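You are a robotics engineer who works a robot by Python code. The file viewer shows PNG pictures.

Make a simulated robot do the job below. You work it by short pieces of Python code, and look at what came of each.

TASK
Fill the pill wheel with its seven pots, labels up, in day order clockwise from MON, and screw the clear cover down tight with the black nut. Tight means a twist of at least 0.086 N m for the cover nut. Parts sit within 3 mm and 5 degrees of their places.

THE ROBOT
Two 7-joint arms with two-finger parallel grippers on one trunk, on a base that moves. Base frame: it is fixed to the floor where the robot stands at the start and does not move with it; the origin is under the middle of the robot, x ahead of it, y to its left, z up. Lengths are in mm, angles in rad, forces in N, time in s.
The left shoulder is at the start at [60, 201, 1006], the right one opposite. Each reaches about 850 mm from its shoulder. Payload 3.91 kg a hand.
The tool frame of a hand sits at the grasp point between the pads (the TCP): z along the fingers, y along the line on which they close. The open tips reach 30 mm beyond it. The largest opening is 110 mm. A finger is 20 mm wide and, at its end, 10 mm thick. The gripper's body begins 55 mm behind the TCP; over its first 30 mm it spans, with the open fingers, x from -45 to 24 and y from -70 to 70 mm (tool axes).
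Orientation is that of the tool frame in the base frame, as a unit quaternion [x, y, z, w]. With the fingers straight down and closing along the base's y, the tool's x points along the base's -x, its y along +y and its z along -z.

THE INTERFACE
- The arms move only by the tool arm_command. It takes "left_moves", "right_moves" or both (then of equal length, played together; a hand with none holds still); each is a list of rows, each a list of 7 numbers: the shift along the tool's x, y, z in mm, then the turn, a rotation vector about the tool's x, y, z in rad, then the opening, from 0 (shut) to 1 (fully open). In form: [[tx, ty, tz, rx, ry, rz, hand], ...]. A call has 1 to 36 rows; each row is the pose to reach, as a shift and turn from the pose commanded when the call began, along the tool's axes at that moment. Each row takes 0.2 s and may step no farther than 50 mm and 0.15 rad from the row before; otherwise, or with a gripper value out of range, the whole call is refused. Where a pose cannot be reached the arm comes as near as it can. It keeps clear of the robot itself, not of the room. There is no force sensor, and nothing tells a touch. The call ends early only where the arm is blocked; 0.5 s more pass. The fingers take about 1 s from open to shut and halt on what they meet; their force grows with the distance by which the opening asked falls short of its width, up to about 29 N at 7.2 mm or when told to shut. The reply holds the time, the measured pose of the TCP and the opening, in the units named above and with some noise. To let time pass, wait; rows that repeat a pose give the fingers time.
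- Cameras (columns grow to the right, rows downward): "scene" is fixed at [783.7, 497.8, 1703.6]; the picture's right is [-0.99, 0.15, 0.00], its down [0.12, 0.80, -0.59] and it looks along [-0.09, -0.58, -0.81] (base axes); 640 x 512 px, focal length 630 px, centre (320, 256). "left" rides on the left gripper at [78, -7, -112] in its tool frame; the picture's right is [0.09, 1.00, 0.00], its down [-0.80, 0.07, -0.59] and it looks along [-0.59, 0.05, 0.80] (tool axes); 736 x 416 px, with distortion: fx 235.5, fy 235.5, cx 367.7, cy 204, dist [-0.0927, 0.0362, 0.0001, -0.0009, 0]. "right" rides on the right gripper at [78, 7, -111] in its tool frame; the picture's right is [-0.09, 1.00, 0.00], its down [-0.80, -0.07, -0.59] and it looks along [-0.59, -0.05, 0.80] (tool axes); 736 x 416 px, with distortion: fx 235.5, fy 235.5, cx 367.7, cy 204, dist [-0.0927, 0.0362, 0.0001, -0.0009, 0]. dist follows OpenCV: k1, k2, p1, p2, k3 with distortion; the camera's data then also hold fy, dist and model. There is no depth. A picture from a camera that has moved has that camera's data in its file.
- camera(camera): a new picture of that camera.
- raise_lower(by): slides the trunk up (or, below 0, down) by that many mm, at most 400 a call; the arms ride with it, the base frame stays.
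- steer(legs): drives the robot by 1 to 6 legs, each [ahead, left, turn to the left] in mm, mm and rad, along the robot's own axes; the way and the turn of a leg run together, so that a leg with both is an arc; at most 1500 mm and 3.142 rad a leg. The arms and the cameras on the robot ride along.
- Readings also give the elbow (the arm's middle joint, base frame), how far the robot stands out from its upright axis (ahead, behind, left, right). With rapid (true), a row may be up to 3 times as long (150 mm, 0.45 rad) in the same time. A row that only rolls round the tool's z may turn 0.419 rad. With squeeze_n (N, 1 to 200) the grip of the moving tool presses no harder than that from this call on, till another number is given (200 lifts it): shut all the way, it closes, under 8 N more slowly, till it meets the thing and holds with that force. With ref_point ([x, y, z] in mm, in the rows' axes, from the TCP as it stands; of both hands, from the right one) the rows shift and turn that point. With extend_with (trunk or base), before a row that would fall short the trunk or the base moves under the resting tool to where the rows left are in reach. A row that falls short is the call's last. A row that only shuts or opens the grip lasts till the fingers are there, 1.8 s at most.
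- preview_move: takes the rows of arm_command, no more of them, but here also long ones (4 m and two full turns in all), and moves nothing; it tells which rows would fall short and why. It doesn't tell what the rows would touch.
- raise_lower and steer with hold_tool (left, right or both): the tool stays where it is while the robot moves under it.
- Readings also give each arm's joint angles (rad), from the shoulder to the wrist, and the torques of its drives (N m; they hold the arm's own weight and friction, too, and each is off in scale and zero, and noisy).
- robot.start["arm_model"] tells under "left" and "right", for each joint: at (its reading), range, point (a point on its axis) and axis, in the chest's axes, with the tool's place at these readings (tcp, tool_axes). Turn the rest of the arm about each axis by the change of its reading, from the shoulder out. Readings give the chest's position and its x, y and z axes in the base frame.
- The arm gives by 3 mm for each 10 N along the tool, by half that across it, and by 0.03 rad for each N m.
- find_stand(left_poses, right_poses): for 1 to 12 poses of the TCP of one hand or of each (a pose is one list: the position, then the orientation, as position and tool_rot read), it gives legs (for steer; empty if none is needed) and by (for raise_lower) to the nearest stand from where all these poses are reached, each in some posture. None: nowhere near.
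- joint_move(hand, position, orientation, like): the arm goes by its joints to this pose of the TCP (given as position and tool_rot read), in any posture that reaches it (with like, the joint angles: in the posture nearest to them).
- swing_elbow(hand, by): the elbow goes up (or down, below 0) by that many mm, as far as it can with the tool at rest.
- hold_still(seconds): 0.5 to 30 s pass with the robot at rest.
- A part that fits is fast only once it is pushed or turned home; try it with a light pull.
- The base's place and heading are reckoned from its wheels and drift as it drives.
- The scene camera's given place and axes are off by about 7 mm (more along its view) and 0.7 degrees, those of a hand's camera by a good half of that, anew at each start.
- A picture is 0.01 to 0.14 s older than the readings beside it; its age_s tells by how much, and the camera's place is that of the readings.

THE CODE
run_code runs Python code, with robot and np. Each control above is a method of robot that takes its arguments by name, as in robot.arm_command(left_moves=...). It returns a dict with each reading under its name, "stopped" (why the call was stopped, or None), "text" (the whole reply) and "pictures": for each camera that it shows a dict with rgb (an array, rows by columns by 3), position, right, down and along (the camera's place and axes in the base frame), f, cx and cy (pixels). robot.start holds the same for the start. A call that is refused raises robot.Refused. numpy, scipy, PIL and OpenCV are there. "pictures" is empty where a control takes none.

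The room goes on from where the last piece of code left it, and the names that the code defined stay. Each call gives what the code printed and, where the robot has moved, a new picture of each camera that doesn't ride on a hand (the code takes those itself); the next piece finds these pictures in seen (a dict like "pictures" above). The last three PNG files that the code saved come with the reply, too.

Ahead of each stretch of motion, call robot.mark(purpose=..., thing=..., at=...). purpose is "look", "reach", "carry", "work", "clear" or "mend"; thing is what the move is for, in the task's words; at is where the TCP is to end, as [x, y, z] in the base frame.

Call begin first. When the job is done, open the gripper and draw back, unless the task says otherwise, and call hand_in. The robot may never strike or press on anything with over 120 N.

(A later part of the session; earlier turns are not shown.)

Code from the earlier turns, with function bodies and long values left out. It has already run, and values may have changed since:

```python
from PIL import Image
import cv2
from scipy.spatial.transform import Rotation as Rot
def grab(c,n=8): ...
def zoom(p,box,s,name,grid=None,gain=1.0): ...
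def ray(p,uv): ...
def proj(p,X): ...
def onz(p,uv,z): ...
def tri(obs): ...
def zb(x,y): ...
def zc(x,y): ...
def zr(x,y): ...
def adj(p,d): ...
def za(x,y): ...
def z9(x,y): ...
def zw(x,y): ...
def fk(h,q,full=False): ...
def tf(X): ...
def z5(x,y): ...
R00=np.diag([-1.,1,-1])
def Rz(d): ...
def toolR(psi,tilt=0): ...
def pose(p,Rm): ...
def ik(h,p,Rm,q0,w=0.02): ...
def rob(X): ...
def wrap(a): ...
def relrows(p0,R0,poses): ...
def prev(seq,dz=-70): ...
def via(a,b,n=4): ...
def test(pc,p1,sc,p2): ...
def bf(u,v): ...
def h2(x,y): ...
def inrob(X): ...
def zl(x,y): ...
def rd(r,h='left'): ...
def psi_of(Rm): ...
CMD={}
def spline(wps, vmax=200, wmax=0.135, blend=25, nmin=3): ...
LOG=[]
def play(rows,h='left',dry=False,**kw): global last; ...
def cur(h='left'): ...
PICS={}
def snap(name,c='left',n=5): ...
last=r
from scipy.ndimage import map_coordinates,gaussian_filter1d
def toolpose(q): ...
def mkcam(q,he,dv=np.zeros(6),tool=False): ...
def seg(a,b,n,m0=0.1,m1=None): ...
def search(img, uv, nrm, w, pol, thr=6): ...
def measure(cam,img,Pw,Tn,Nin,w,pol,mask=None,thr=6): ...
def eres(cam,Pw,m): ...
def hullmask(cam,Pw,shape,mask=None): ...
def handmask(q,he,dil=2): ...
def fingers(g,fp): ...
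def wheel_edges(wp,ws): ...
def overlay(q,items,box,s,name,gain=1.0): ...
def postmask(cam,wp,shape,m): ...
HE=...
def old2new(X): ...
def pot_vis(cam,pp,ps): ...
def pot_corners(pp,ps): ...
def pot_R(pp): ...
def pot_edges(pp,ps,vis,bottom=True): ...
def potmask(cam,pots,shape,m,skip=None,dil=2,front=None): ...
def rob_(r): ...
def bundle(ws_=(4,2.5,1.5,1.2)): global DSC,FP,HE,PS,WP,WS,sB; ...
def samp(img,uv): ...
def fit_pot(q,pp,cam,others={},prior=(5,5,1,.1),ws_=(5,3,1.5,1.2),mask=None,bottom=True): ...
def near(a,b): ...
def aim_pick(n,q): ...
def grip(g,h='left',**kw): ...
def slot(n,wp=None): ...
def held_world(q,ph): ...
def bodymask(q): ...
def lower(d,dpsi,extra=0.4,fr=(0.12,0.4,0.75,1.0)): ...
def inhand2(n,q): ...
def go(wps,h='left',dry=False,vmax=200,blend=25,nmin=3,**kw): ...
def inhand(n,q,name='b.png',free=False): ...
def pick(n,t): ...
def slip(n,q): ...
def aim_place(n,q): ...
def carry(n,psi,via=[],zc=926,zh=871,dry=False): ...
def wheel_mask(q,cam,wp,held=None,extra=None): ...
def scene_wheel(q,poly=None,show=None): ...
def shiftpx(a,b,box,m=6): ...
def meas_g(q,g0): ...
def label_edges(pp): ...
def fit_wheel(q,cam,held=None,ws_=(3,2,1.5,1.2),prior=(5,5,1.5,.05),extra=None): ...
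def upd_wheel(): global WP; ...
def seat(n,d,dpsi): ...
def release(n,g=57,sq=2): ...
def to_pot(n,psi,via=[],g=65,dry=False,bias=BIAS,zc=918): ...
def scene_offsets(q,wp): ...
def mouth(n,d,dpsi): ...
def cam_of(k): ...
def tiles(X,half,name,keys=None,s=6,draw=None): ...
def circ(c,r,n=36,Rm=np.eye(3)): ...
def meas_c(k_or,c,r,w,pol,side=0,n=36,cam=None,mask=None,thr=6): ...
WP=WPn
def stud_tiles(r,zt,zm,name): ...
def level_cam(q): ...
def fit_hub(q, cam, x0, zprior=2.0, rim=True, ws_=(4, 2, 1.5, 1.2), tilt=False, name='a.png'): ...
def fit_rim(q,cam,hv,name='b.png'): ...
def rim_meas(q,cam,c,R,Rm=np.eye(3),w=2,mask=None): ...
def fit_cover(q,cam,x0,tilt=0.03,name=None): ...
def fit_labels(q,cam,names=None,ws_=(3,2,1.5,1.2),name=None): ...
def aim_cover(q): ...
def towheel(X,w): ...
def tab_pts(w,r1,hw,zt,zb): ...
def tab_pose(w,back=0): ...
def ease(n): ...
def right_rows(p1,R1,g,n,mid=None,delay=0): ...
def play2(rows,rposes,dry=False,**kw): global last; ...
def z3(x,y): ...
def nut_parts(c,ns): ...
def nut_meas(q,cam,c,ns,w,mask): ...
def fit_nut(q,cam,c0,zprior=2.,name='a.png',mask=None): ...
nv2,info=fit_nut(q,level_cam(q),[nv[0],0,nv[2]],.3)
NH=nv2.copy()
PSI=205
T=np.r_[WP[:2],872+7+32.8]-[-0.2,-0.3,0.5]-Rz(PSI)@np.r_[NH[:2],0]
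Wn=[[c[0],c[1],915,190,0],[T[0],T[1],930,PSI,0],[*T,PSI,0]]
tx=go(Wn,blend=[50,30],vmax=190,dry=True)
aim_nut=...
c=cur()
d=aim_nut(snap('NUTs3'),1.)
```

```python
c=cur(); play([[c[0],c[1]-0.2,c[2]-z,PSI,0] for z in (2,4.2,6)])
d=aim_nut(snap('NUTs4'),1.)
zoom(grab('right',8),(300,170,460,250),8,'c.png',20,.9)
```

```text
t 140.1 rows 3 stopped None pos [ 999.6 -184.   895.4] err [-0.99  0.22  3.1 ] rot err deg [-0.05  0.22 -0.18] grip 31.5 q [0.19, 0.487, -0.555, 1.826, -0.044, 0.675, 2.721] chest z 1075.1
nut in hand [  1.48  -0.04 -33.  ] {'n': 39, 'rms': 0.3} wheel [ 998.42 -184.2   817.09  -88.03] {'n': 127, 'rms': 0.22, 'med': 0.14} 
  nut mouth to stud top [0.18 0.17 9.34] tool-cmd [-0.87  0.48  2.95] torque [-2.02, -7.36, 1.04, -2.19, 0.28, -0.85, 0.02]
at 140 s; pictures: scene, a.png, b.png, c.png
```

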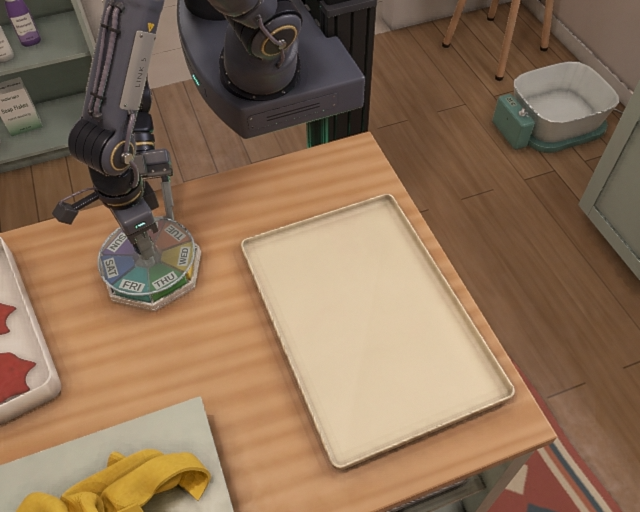

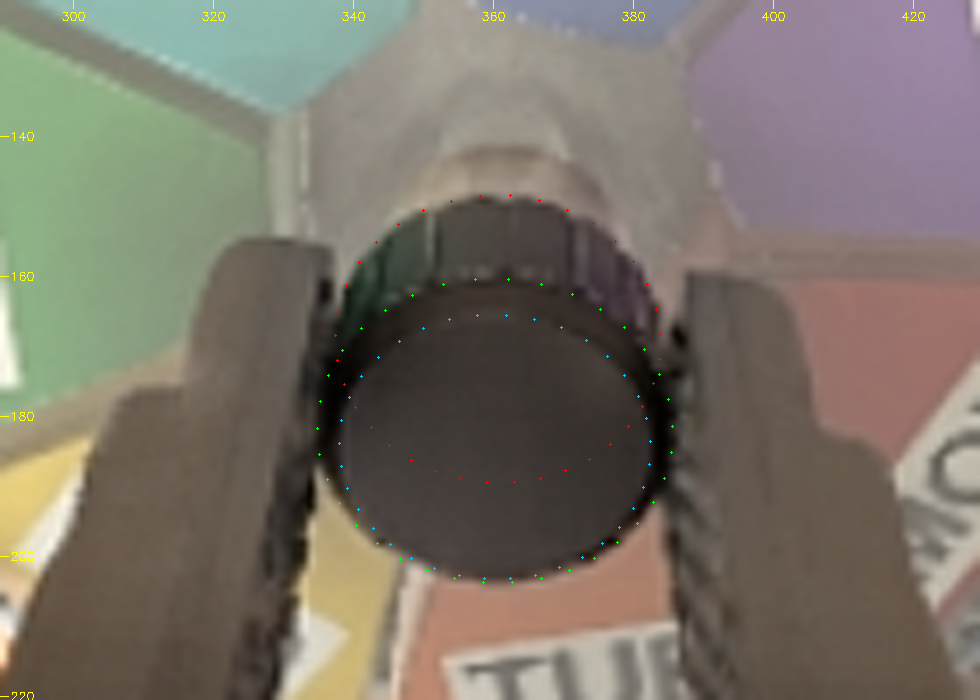

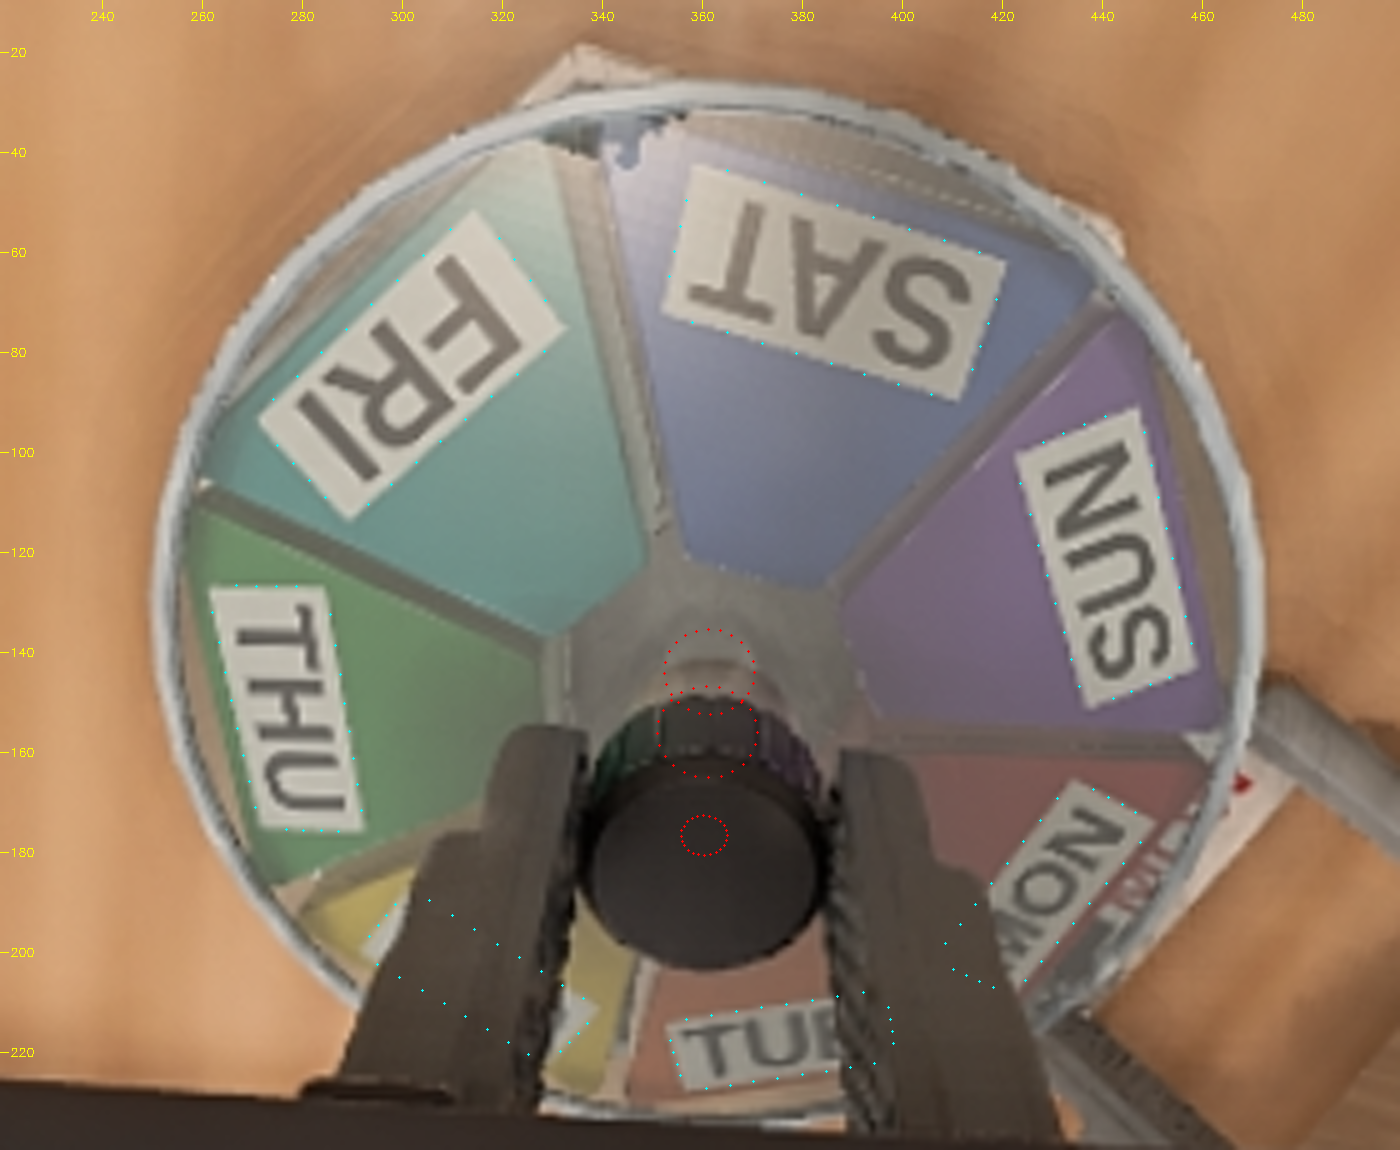

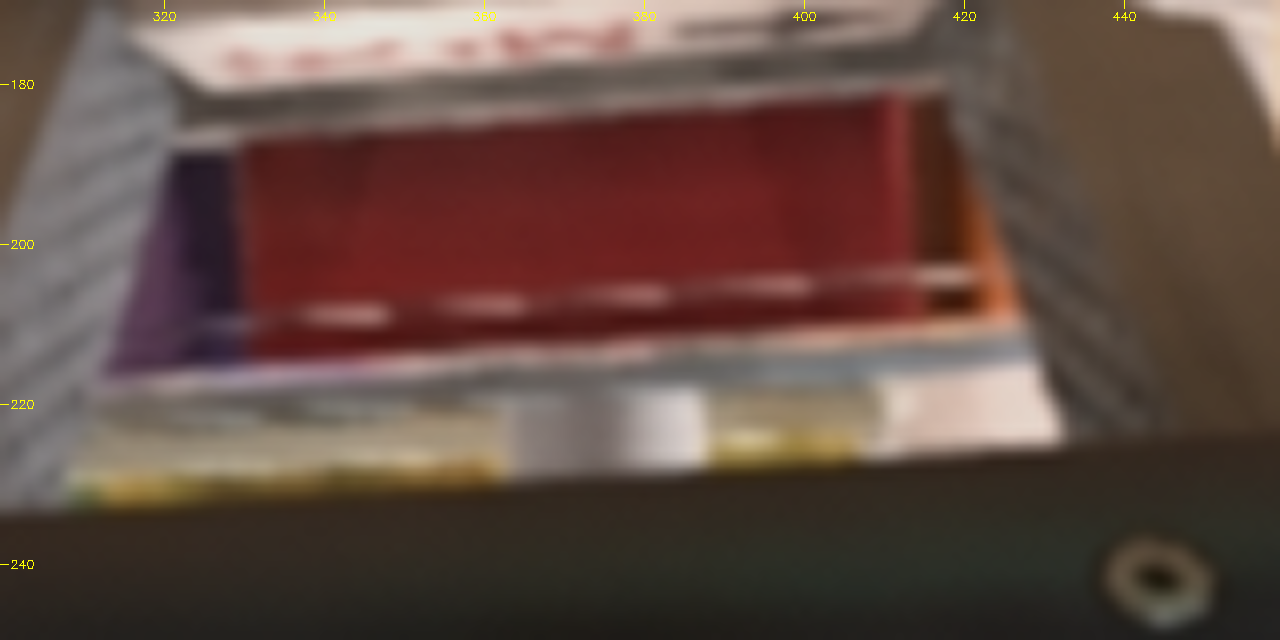

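```python
NH=np.array([1.3,0,-32.8]); c=cur(); AX=np.array(c[:3])+Rz(c[3])@np.r_[NH[:2],0]+[0.1,0.1,0]
def turn_rows(deg,dz=0,step=8.2,g=0):
    c=cur(); n=int(np.ceil(abs(deg)/step))+1; w=np.ones(n); w[0]=w[-1]=.5; f=np.cumsum(w)/w.sum(); out=[]
    for s in f:
        ps=c[3]-deg*s; p=AX-Rz(ps)@np.r_[NH[:2],0]; out.append([p[0],p[1],c[2]+dz*s,ps,g])
    return out
def ribs(q):
    cam=level_cam(q); a=np.radians(np.arange(120,240,.5)); pr_=0
    for z in np.arange(4,15,1.5): pr_=pr_+samp(q['rgb'],proj(cam,np.stack([NH[0]+16*np.cos(a),NH[1]+16*np.sin(a),0*a+NH[2]+z],1))).mean(1)
    pr_/=8; return np.degrees(a),pr_-gaussian_filter1d(pr_,10)
def ribshow(keys,name='c.png'):
    Image.fromarray(np.vstack([cv2.putText(zoom(PICS[k],(325,138,397,172),12,name,None,2.0),k,(5,25),0,.8,(255,255,0),2) for k in keys])).save(name)
robot.mark(purpose='work',thing='black nut',at=[float(AX[0]),float(AX[1]),891.])
play(turn_rows(90,0))
d=aim_nut(snap('T1'),1.); ribshow(['NUTs4','T1']); print(last['right_joint torques'])
```

```text
t 142.9 rows 12 stopped None pos [ 999.1 -184.8  895.9] err [-0.96  1.05  3.6 ] rot err deg [ 0.09  0.35 -0.09] grip 31.5 q [0.471, 0.436, -0.183, 1.831, -0.332, 0.696, 1.395] chest z 1075.1
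nut in hand [  1.9    0.04 -33.66] {'n': 38, 'rms': 0.3} wheel [ 998.59 -183.33  818.04  -88.67] {'n': 131, 'rms': 0.33, 'med': 0.2} 
  nut mouth to stud top [ 0.29 -0.45 10.42] tool-cmd [-0.74  1.2   3.47] torque [-2.17, -9.63, 1.89, -1.62, 0.13, -0.06, 0.02]
[-3.12, -15.66, -0.73, -2.87, 0.48, -0.04, 0.04]
at 143 s; pictures: scene, a.png, b.png, c.png
```

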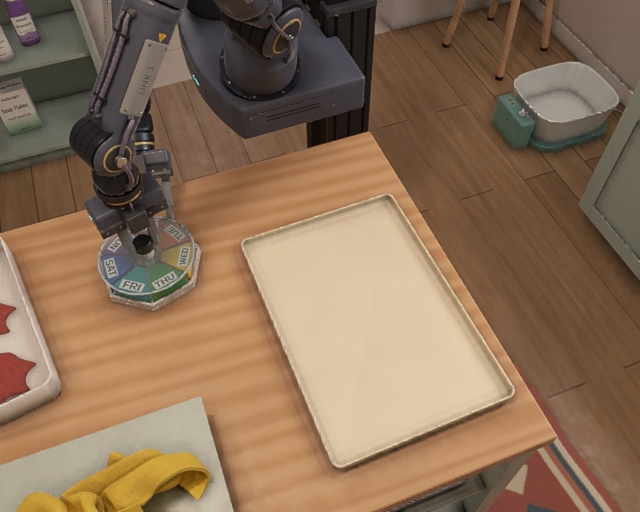

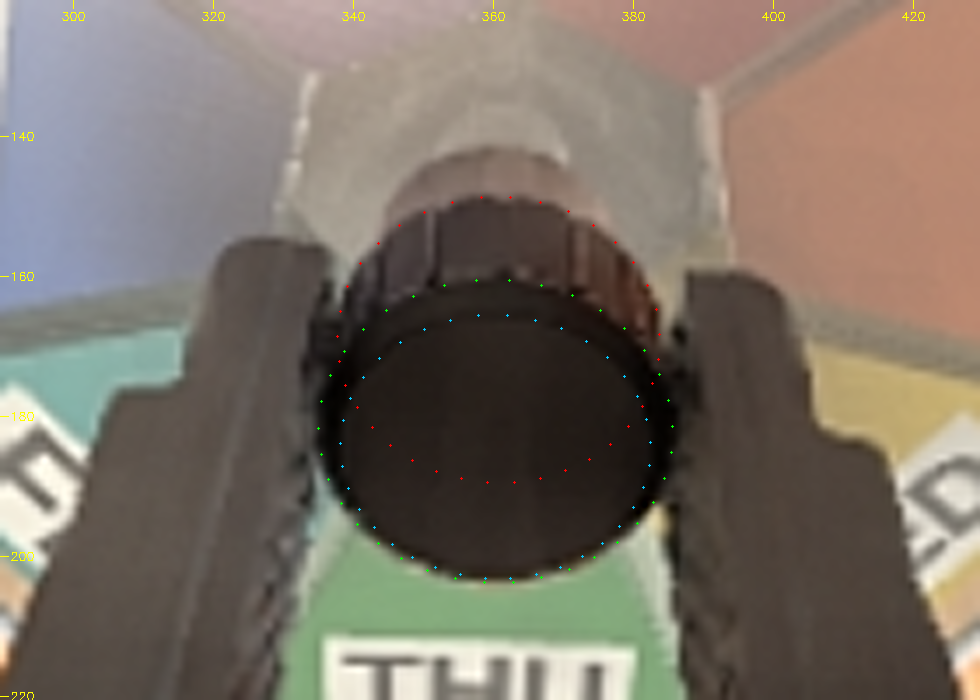

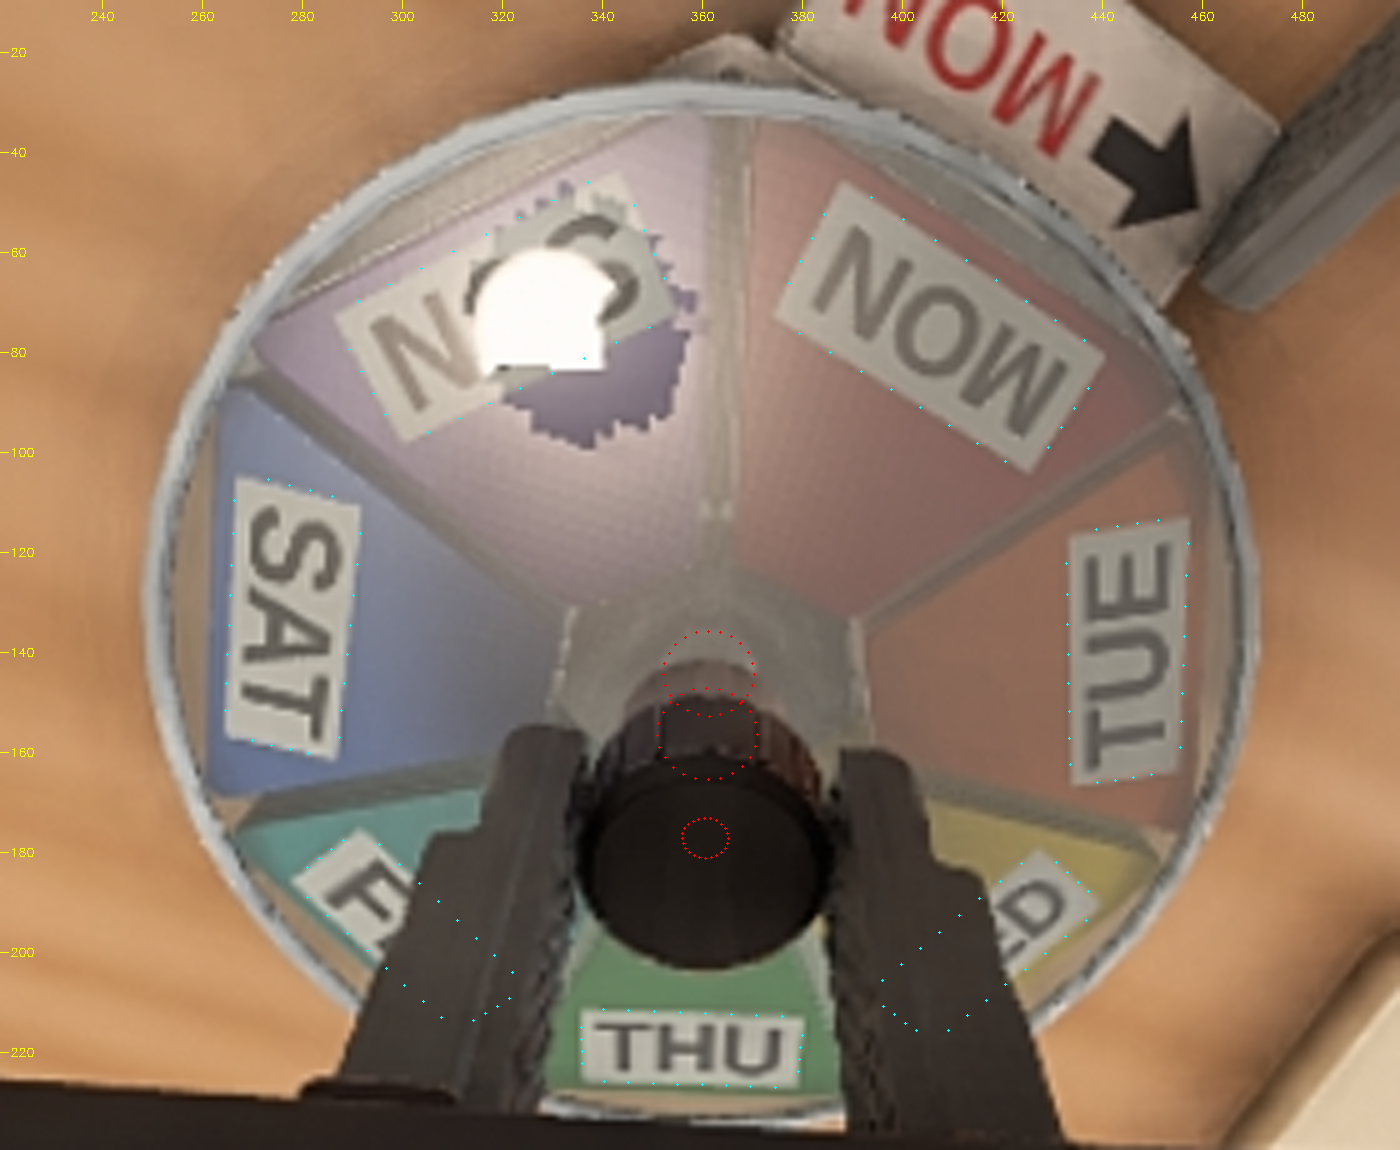

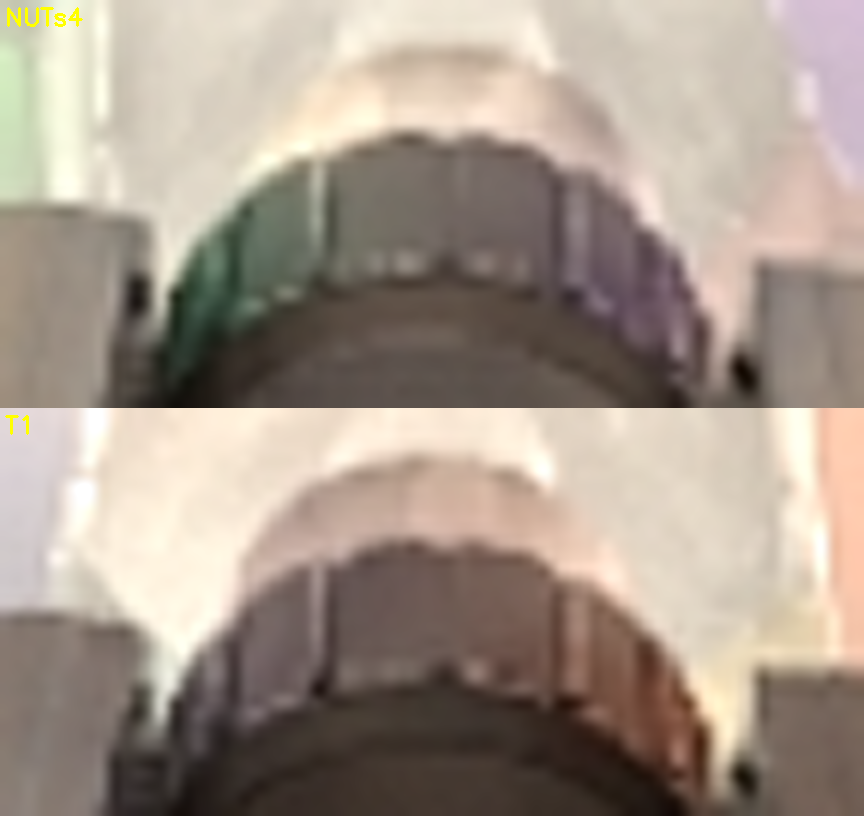

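```python
def status(k):
    q=snap(k); wp,wi=fit_labels(q,mkcam(q,HE),name='b.png'); tp,tR=q['T']; cam=level_cam(q)
    ax=(tR@R00).T@(np.r_[wp[:2],wp[2]+45]-tp)
    print(k,'psi',round(CMD['left']['psi']),'hand above walls %.2f'%(tp[2]-wp[2]),'stud in hand xy',ax[:2],'wheel',wp*[1,1,1,57.296],wi,'hand yaw rel wheel - cmd %.2f'%wrap(psi_of(tR)-np.degrees(wp[3])-88-CMD['left']['psi']))
    print('   nut px shift',shiftpx(PICS['NUTs4'],q,(345,155,377,206),4),'L torque',last['left_joint torques'],'R',last['right_joint torques']); return wp
rows=turn_rows(120,-0.6); tx=play(rows,dry=True); print(tx)
if 'every row' in tx:
    play(rows); status('T2'); ribshow(['NUTs4','T1','T2'])
```

```text
every row is in reach
t 146.4 rows 16 stopped None pos [ 997.7 -184.7  894.5] err [-0.51 -0.14  2.8 ] rot err deg [0.12 0.11 0.19] grip 31.5 q [0.829, 0.442, 0.265, 1.833, -0.599, 0.766, -0.489] chest z 1074.8
T2 psi -5 hand above walls 77.26 stud in hand xy [1.29 0.09] wheel [ 999.36 -184.    817.04  -88.43] {'n': 122, 'rms': 0.28, 'med': 0.19} hand yaw rel wheel - cmd 0.63
   nut px shift (array([-0.88,  0.25]), 0.753) L torque [-1.98, -9.25, 2.41, -2.14, -0.22, -0.78, 0.03] R [-3.1, -18.07, -0.06, -4.45, 0.17, -0.6, 0.13]
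at 146 s; pictures: scene, b.png, c.png
```

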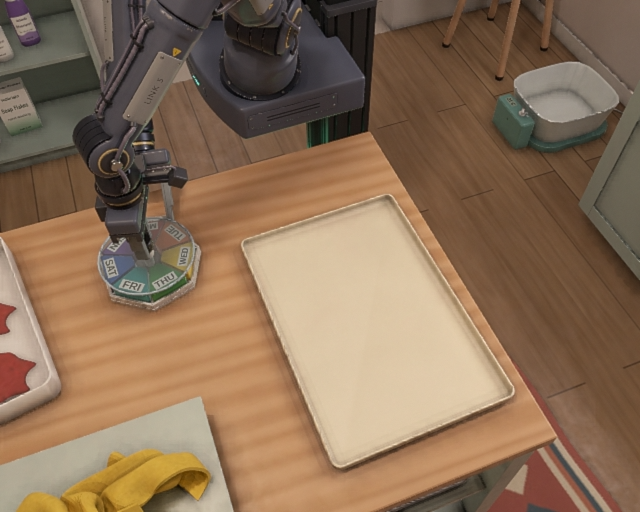

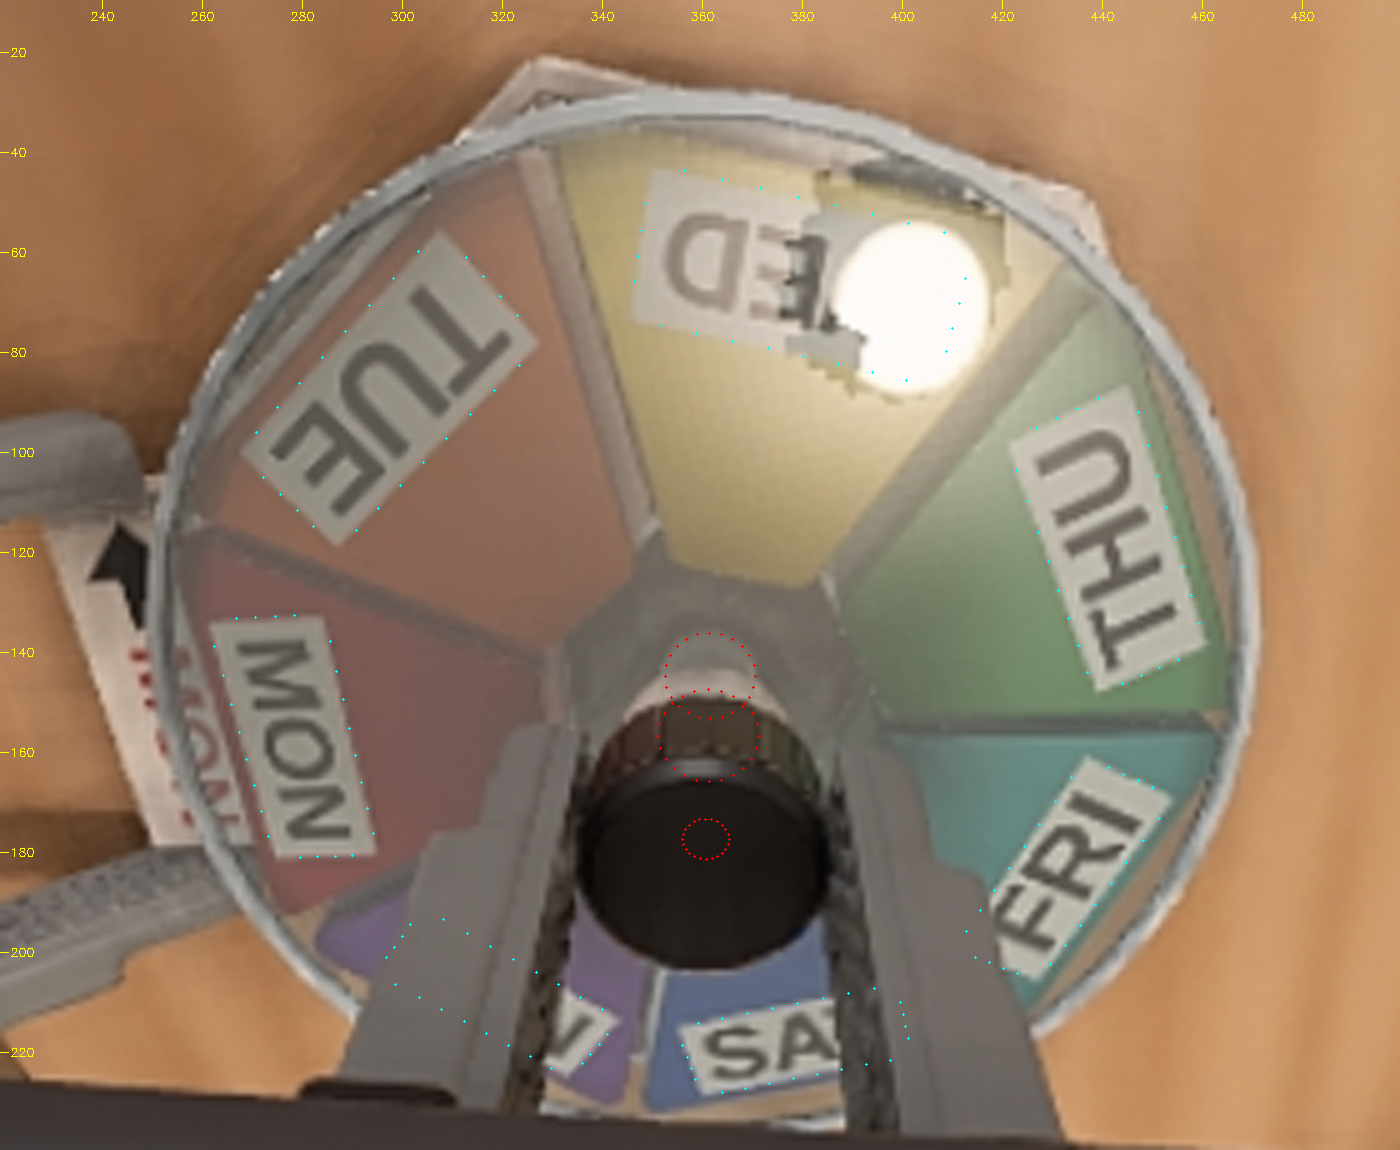

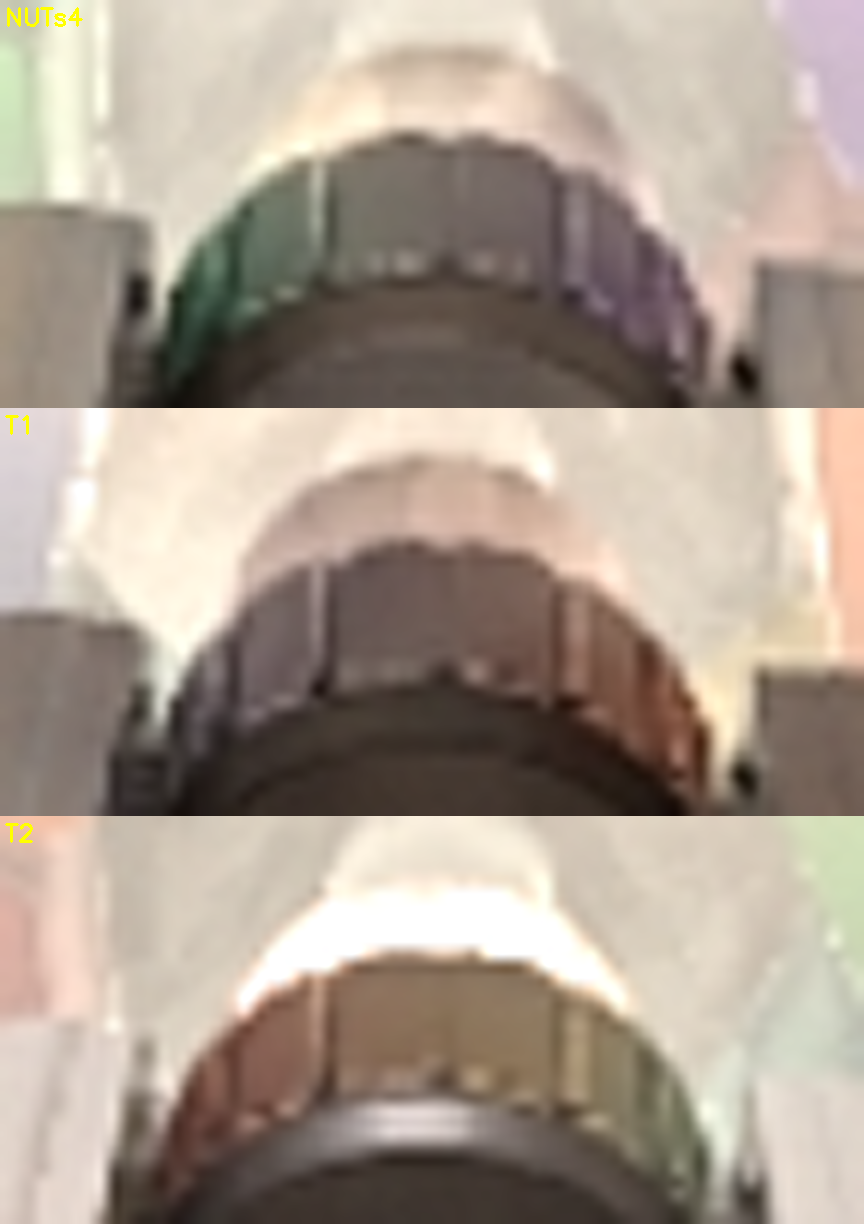

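```python
print([l for l in last['text'].split('\n') if 'allow' in l])
rows=turn_rows(145,-0.3); tx=play(rows,dry=True); print(tx)
if 'every row' in tx:
    play(rows); status('T3'); ribshow(['NUTs4','T2','T3']); print([l for l in last['text'].split('\n') if 'allow' in l])
```

```text
["left joints allow a turn about the tool's z of: [2.793, -4.712]"]
every row is in reach
t 150.5 rows 19 stopped None pos [ 999.9 -184.7  894.3] err [-0.73 -0.68  2.9 ] rot err deg [0.02 0.36 0.13] grip 31.5 q [1.192, 0.55, 0.761, 1.824, -0.895, 0.922, -2.806] chest z 1076.9
T3 psi -150 hand above walls 76.58 stud in hand xy [ 1.31 -0.12] wheel [ 997.97 -184.85  817.34  -88.46] {'n': 126, 'rms': 0.24, 'med': 0.18} hand yaw rel wheel - cmd 0.56
   nut px shift (array([-0.25,  0.38]), 0.949) L torque [-1.91, -9.71, 3.6, -1.85, -0.22, -0.89, 0.04] R [-4.16, -18.34, 0.15, -4.66, 0.59, -0.92, 0.04]
["left joints allow a turn about the tool's z of: [0.349, -6.283]"]
at 150 s; pictures: scene, b.png, c.png
```

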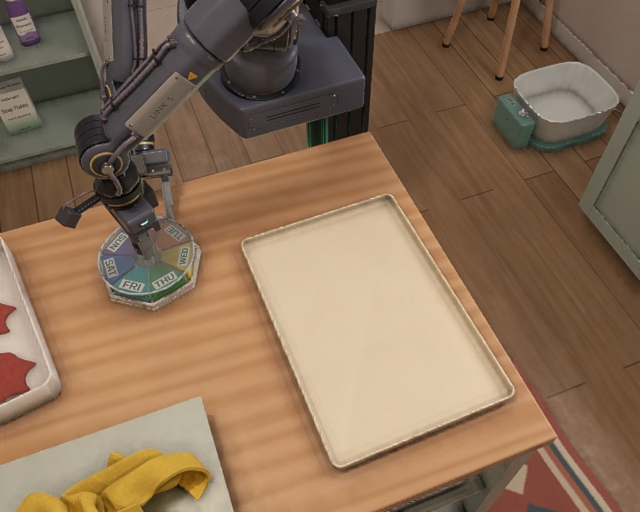

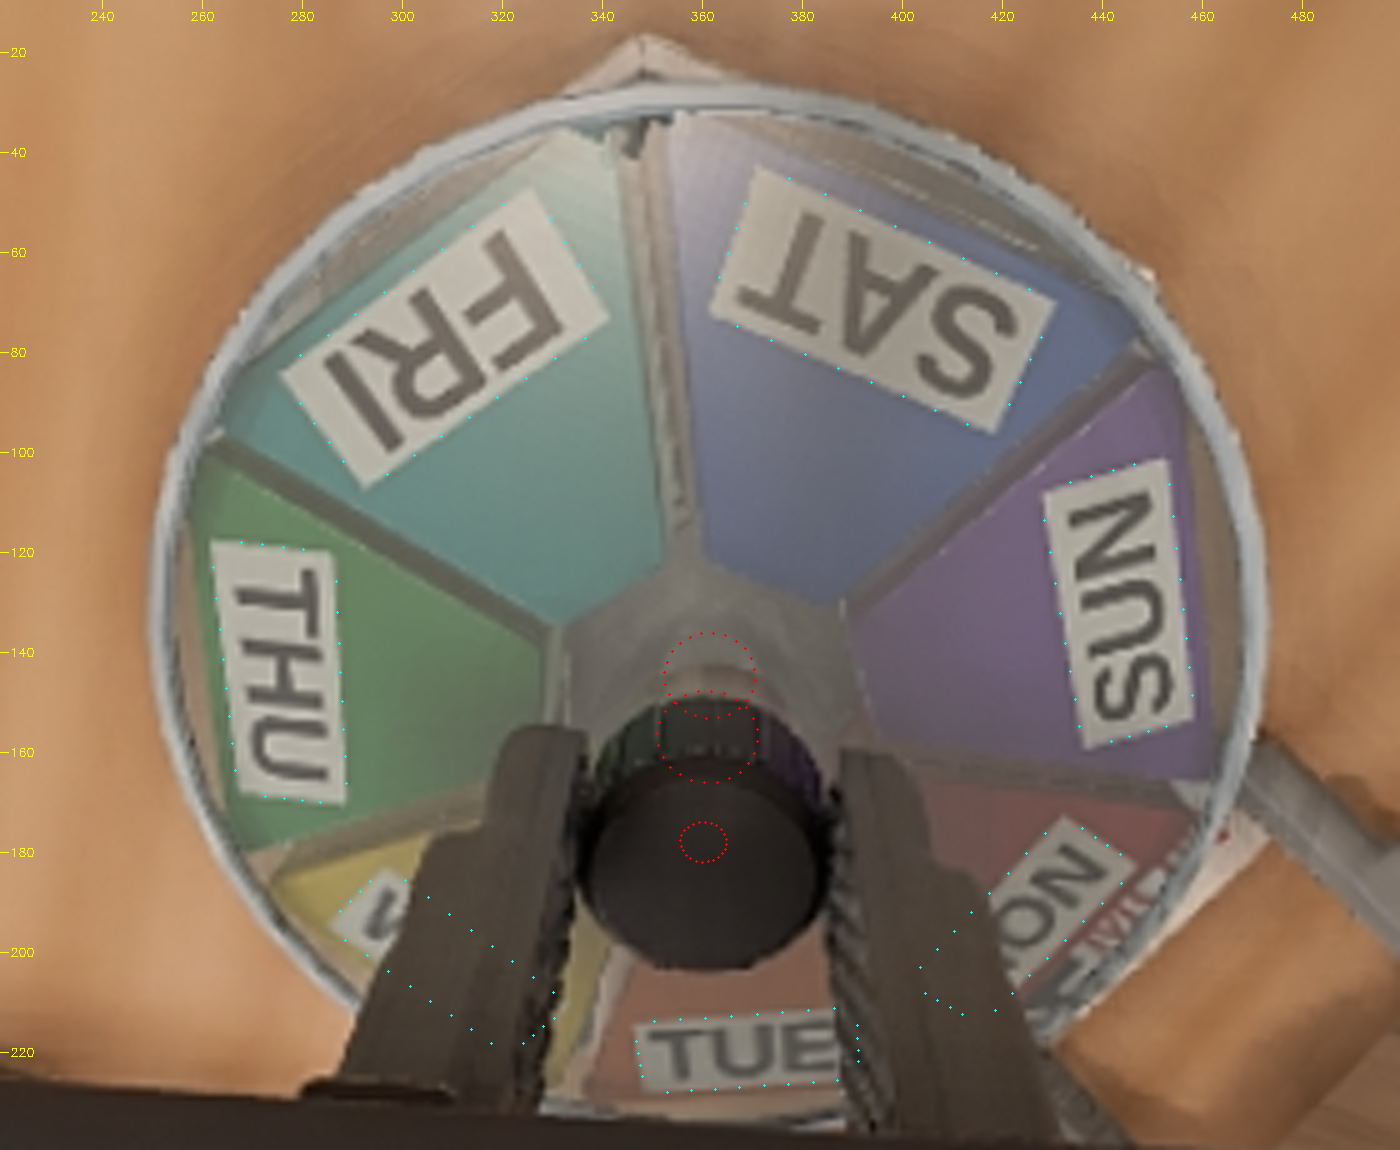

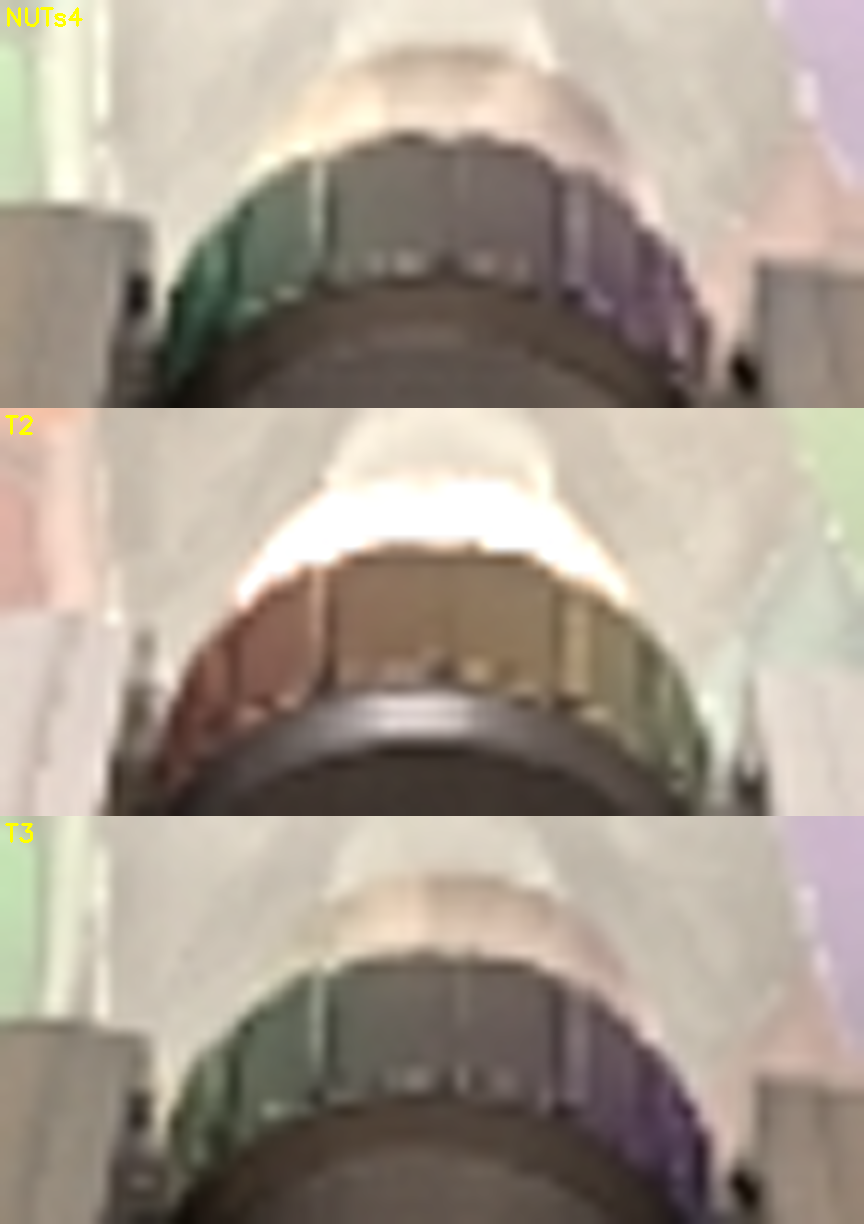

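```python
def roll(deg,g,dz=0,shift=(0,0),step=0.40,first=None,dry=False,**kw):
    # deg>0: clockwise seen from above
    global last
    c=CMD['left']; n=int(np.ceil(abs(np.radians(deg))/step))+1; w=np.ones(n); w[0]=w[-1]=.5; f=np.cumsum(w)/w.sum(); sh=c['R'].T@np.array([shift[0],shift[1],dz]); mv=[]
    if first is not None: mv.append([0,0,0,0,0,0,first/110])
    if np.abs(sh).max()>0: mv.append([*map(float,sh),0,0,0,g/110])
    mv+=[[*map(float,sh),0,0,float(np.radians(deg)*s),g/110] for s in f]
    if dry: return robot.preview_move(left_moves=mv)['text']
    r=robot.arm_command(left_moves=mv,**kw); last=r; ps=c['psi']-deg
    CMD['left']=dict(p=c['p']+[shift[0],shift[1],dz],R=toolR(ps),psi=ps,g=g); LOG.append((CMD['left'],r)); p,Rm=rd(r)
    print('t',r['time'],'rows',len(mv),'stopped',r['stopped'],'err',p-CMD['left']['p'],'rot err',np.degrees(Rot.from_matrix(Rm@CMD['left']['R'].T).as_rotvec()),'grip',r['left_grip_width'],'q',r['left_joint angles']); return r
c=cur(); sh=AX[:2]-np.array(c[:2])
tx=roll(-360,48,dz=0.8,shift=sh,first=48,dry=True); print(tx)
if 'every row' in tx:
    roll(-360,48,dz=0.8,shift=sh,first=48)
    wp=status('U1'); q=PICS['U1']; nv,info=fit_nut(q,level_cam(q),[0,0,-32],2.); print(nv,info,'nut bottom above walls',q['T'][0][2]+nv[2]-wp[2])
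```

```text
every row is in reach
t 154.9 rows 19 stopped None err [0.19 0.37 1.3 ] rot err [0.11 0.03 0.16] grip 48.2 q [0.178, 0.492, -0.569, 1.834, -0.033, 0.658, 2.81]
U1 psi 210 hand above walls 75.32 stud in hand xy [ 0.47 -0.42] wheel [ 998.51 -183.62  816.78  -87.95] {'n': 131, 'rms': 0.23, 'med': 0.15} hand yaw rel wheel - cmd 0.15
   nut px shift (array([-0.75,  0.5 ]), 0.933) L torque [-2.95, -9.64, 0.69, -2.57, -0.03, -0.2, 0.02] R [-3.09, -18.75, 0.21, -4.74, 0.13, -0.82, 0.09]
[  0.67  -0.39 -31.4 ] {'n': 47, 'rms': 0.31} nut bottom above walls 43.9228227156857
at 155 s; pictures: scene, b.png, a.png
```

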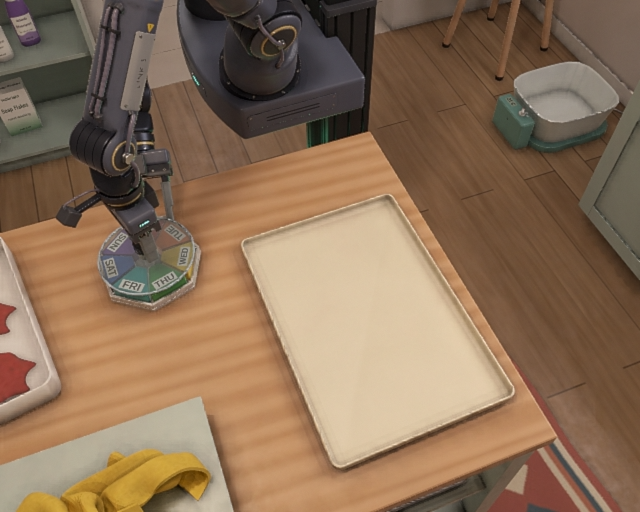

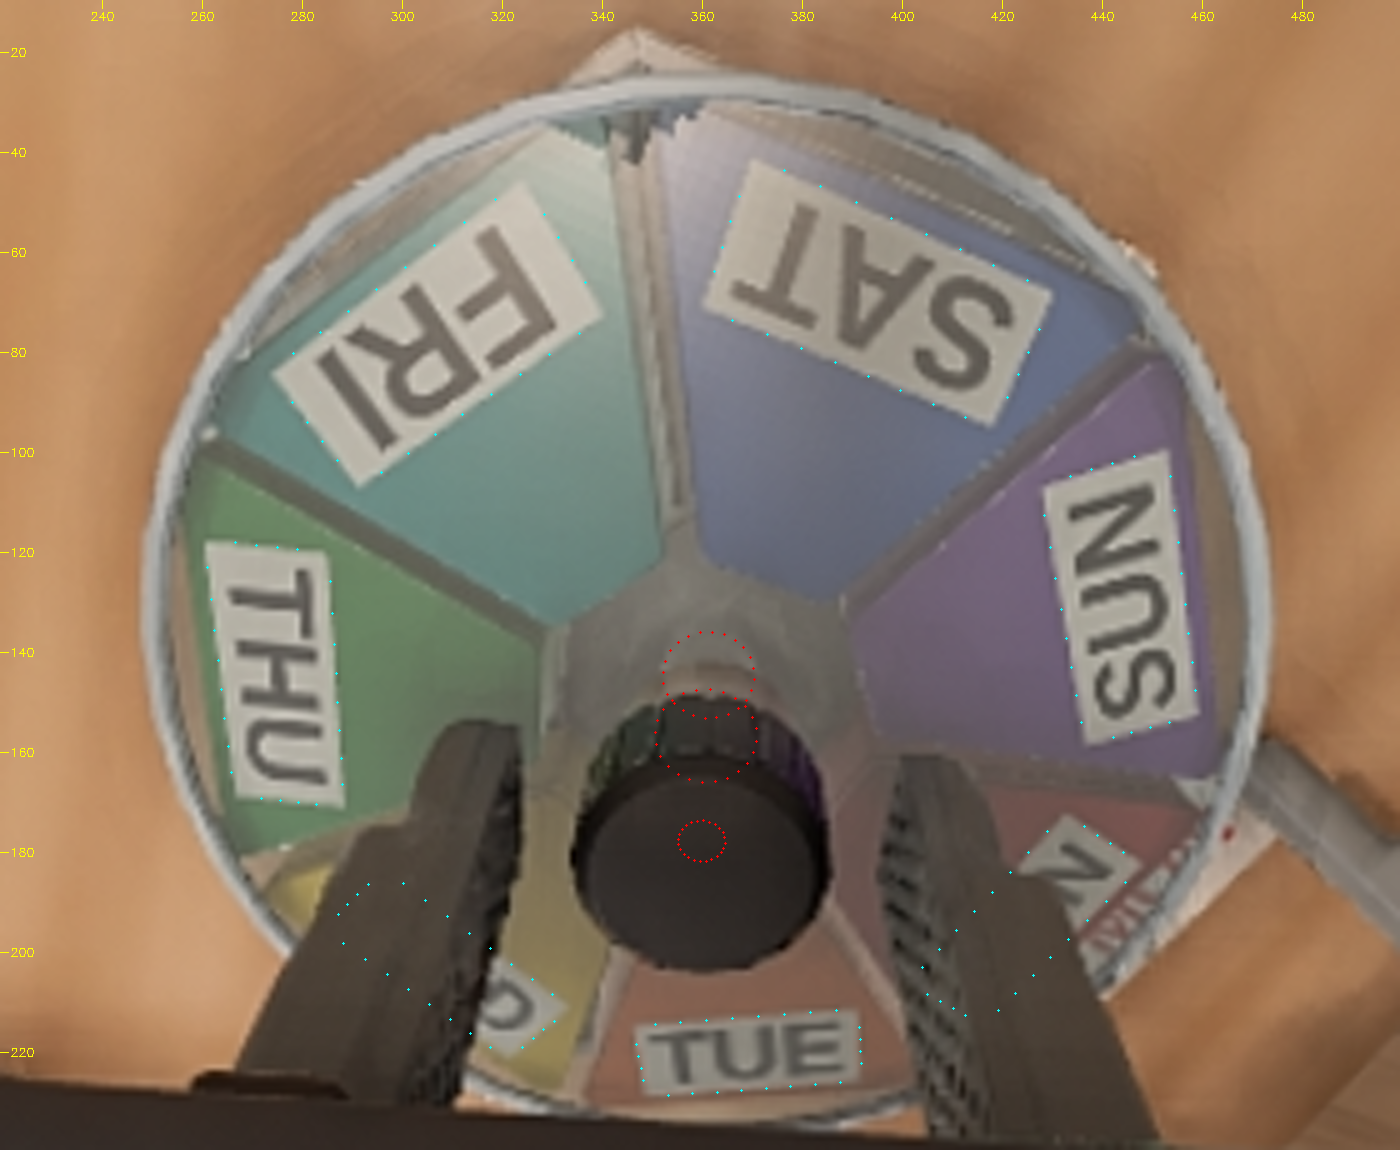

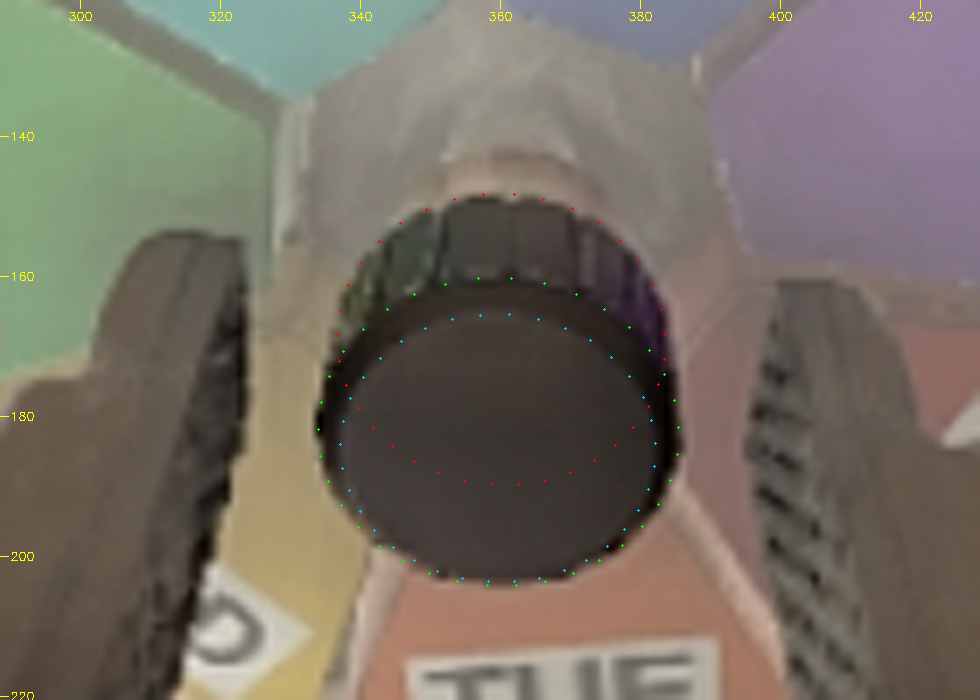

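```python
c=cur(); sh=Rz(c[3])[:2,:2]@np.array([0.5,-0.3])
r=grip(0,squeeze_n=9); snap('G2'); print(r['left_joint torques'])
roll(180,0,dz=-1.0,shift=sh*0.8,step=0.26); status('T4'); ribshow(['G2','T4'])
```

```text
t 156.7 rows 1 stopped None pos [ 999.6 -183.9  893.4] err [0.09 0.77 1.2 ] rot err deg [-0.23  0.41 -0.2 ] grip 31.5 q [0.183, 0.496, -0.565, 1.827, -0.031, 0.67, 2.801] chest z 1074.9
[-3.46, -9.84, 0.84, -2.77, 0.15, -0.5, 0.09]
t 160.1 rows 15 stopped None err [ 0.56 -0.54  0.8 ] rot err [-0.03  0.11 -0.34] grip 31.5 q [0.759, 0.443, 0.173, 1.833, -0.55, 0.738, 0.075]
T4 psi 30 hand above walls 74.03 stud in hand xy [0.56 0.08] wheel [ 999.74 -184.82  817.21  -88.78] {'n': 122, 'rms': 0.25, 'med': 0.15} hand yaw rel wheel - cmd 0.40
   nut px shift (array([-1.12,  1.62]), 0.783) L torque [-1.43, -11.89, 1.8, -2.17, -0.34, 0.57, 0.05] R [-3.11, -18.51, 0.31, -5.08, 0.2, -0.78, 0.12]
at 160 s; pictures: scene, b.png, c.png
```

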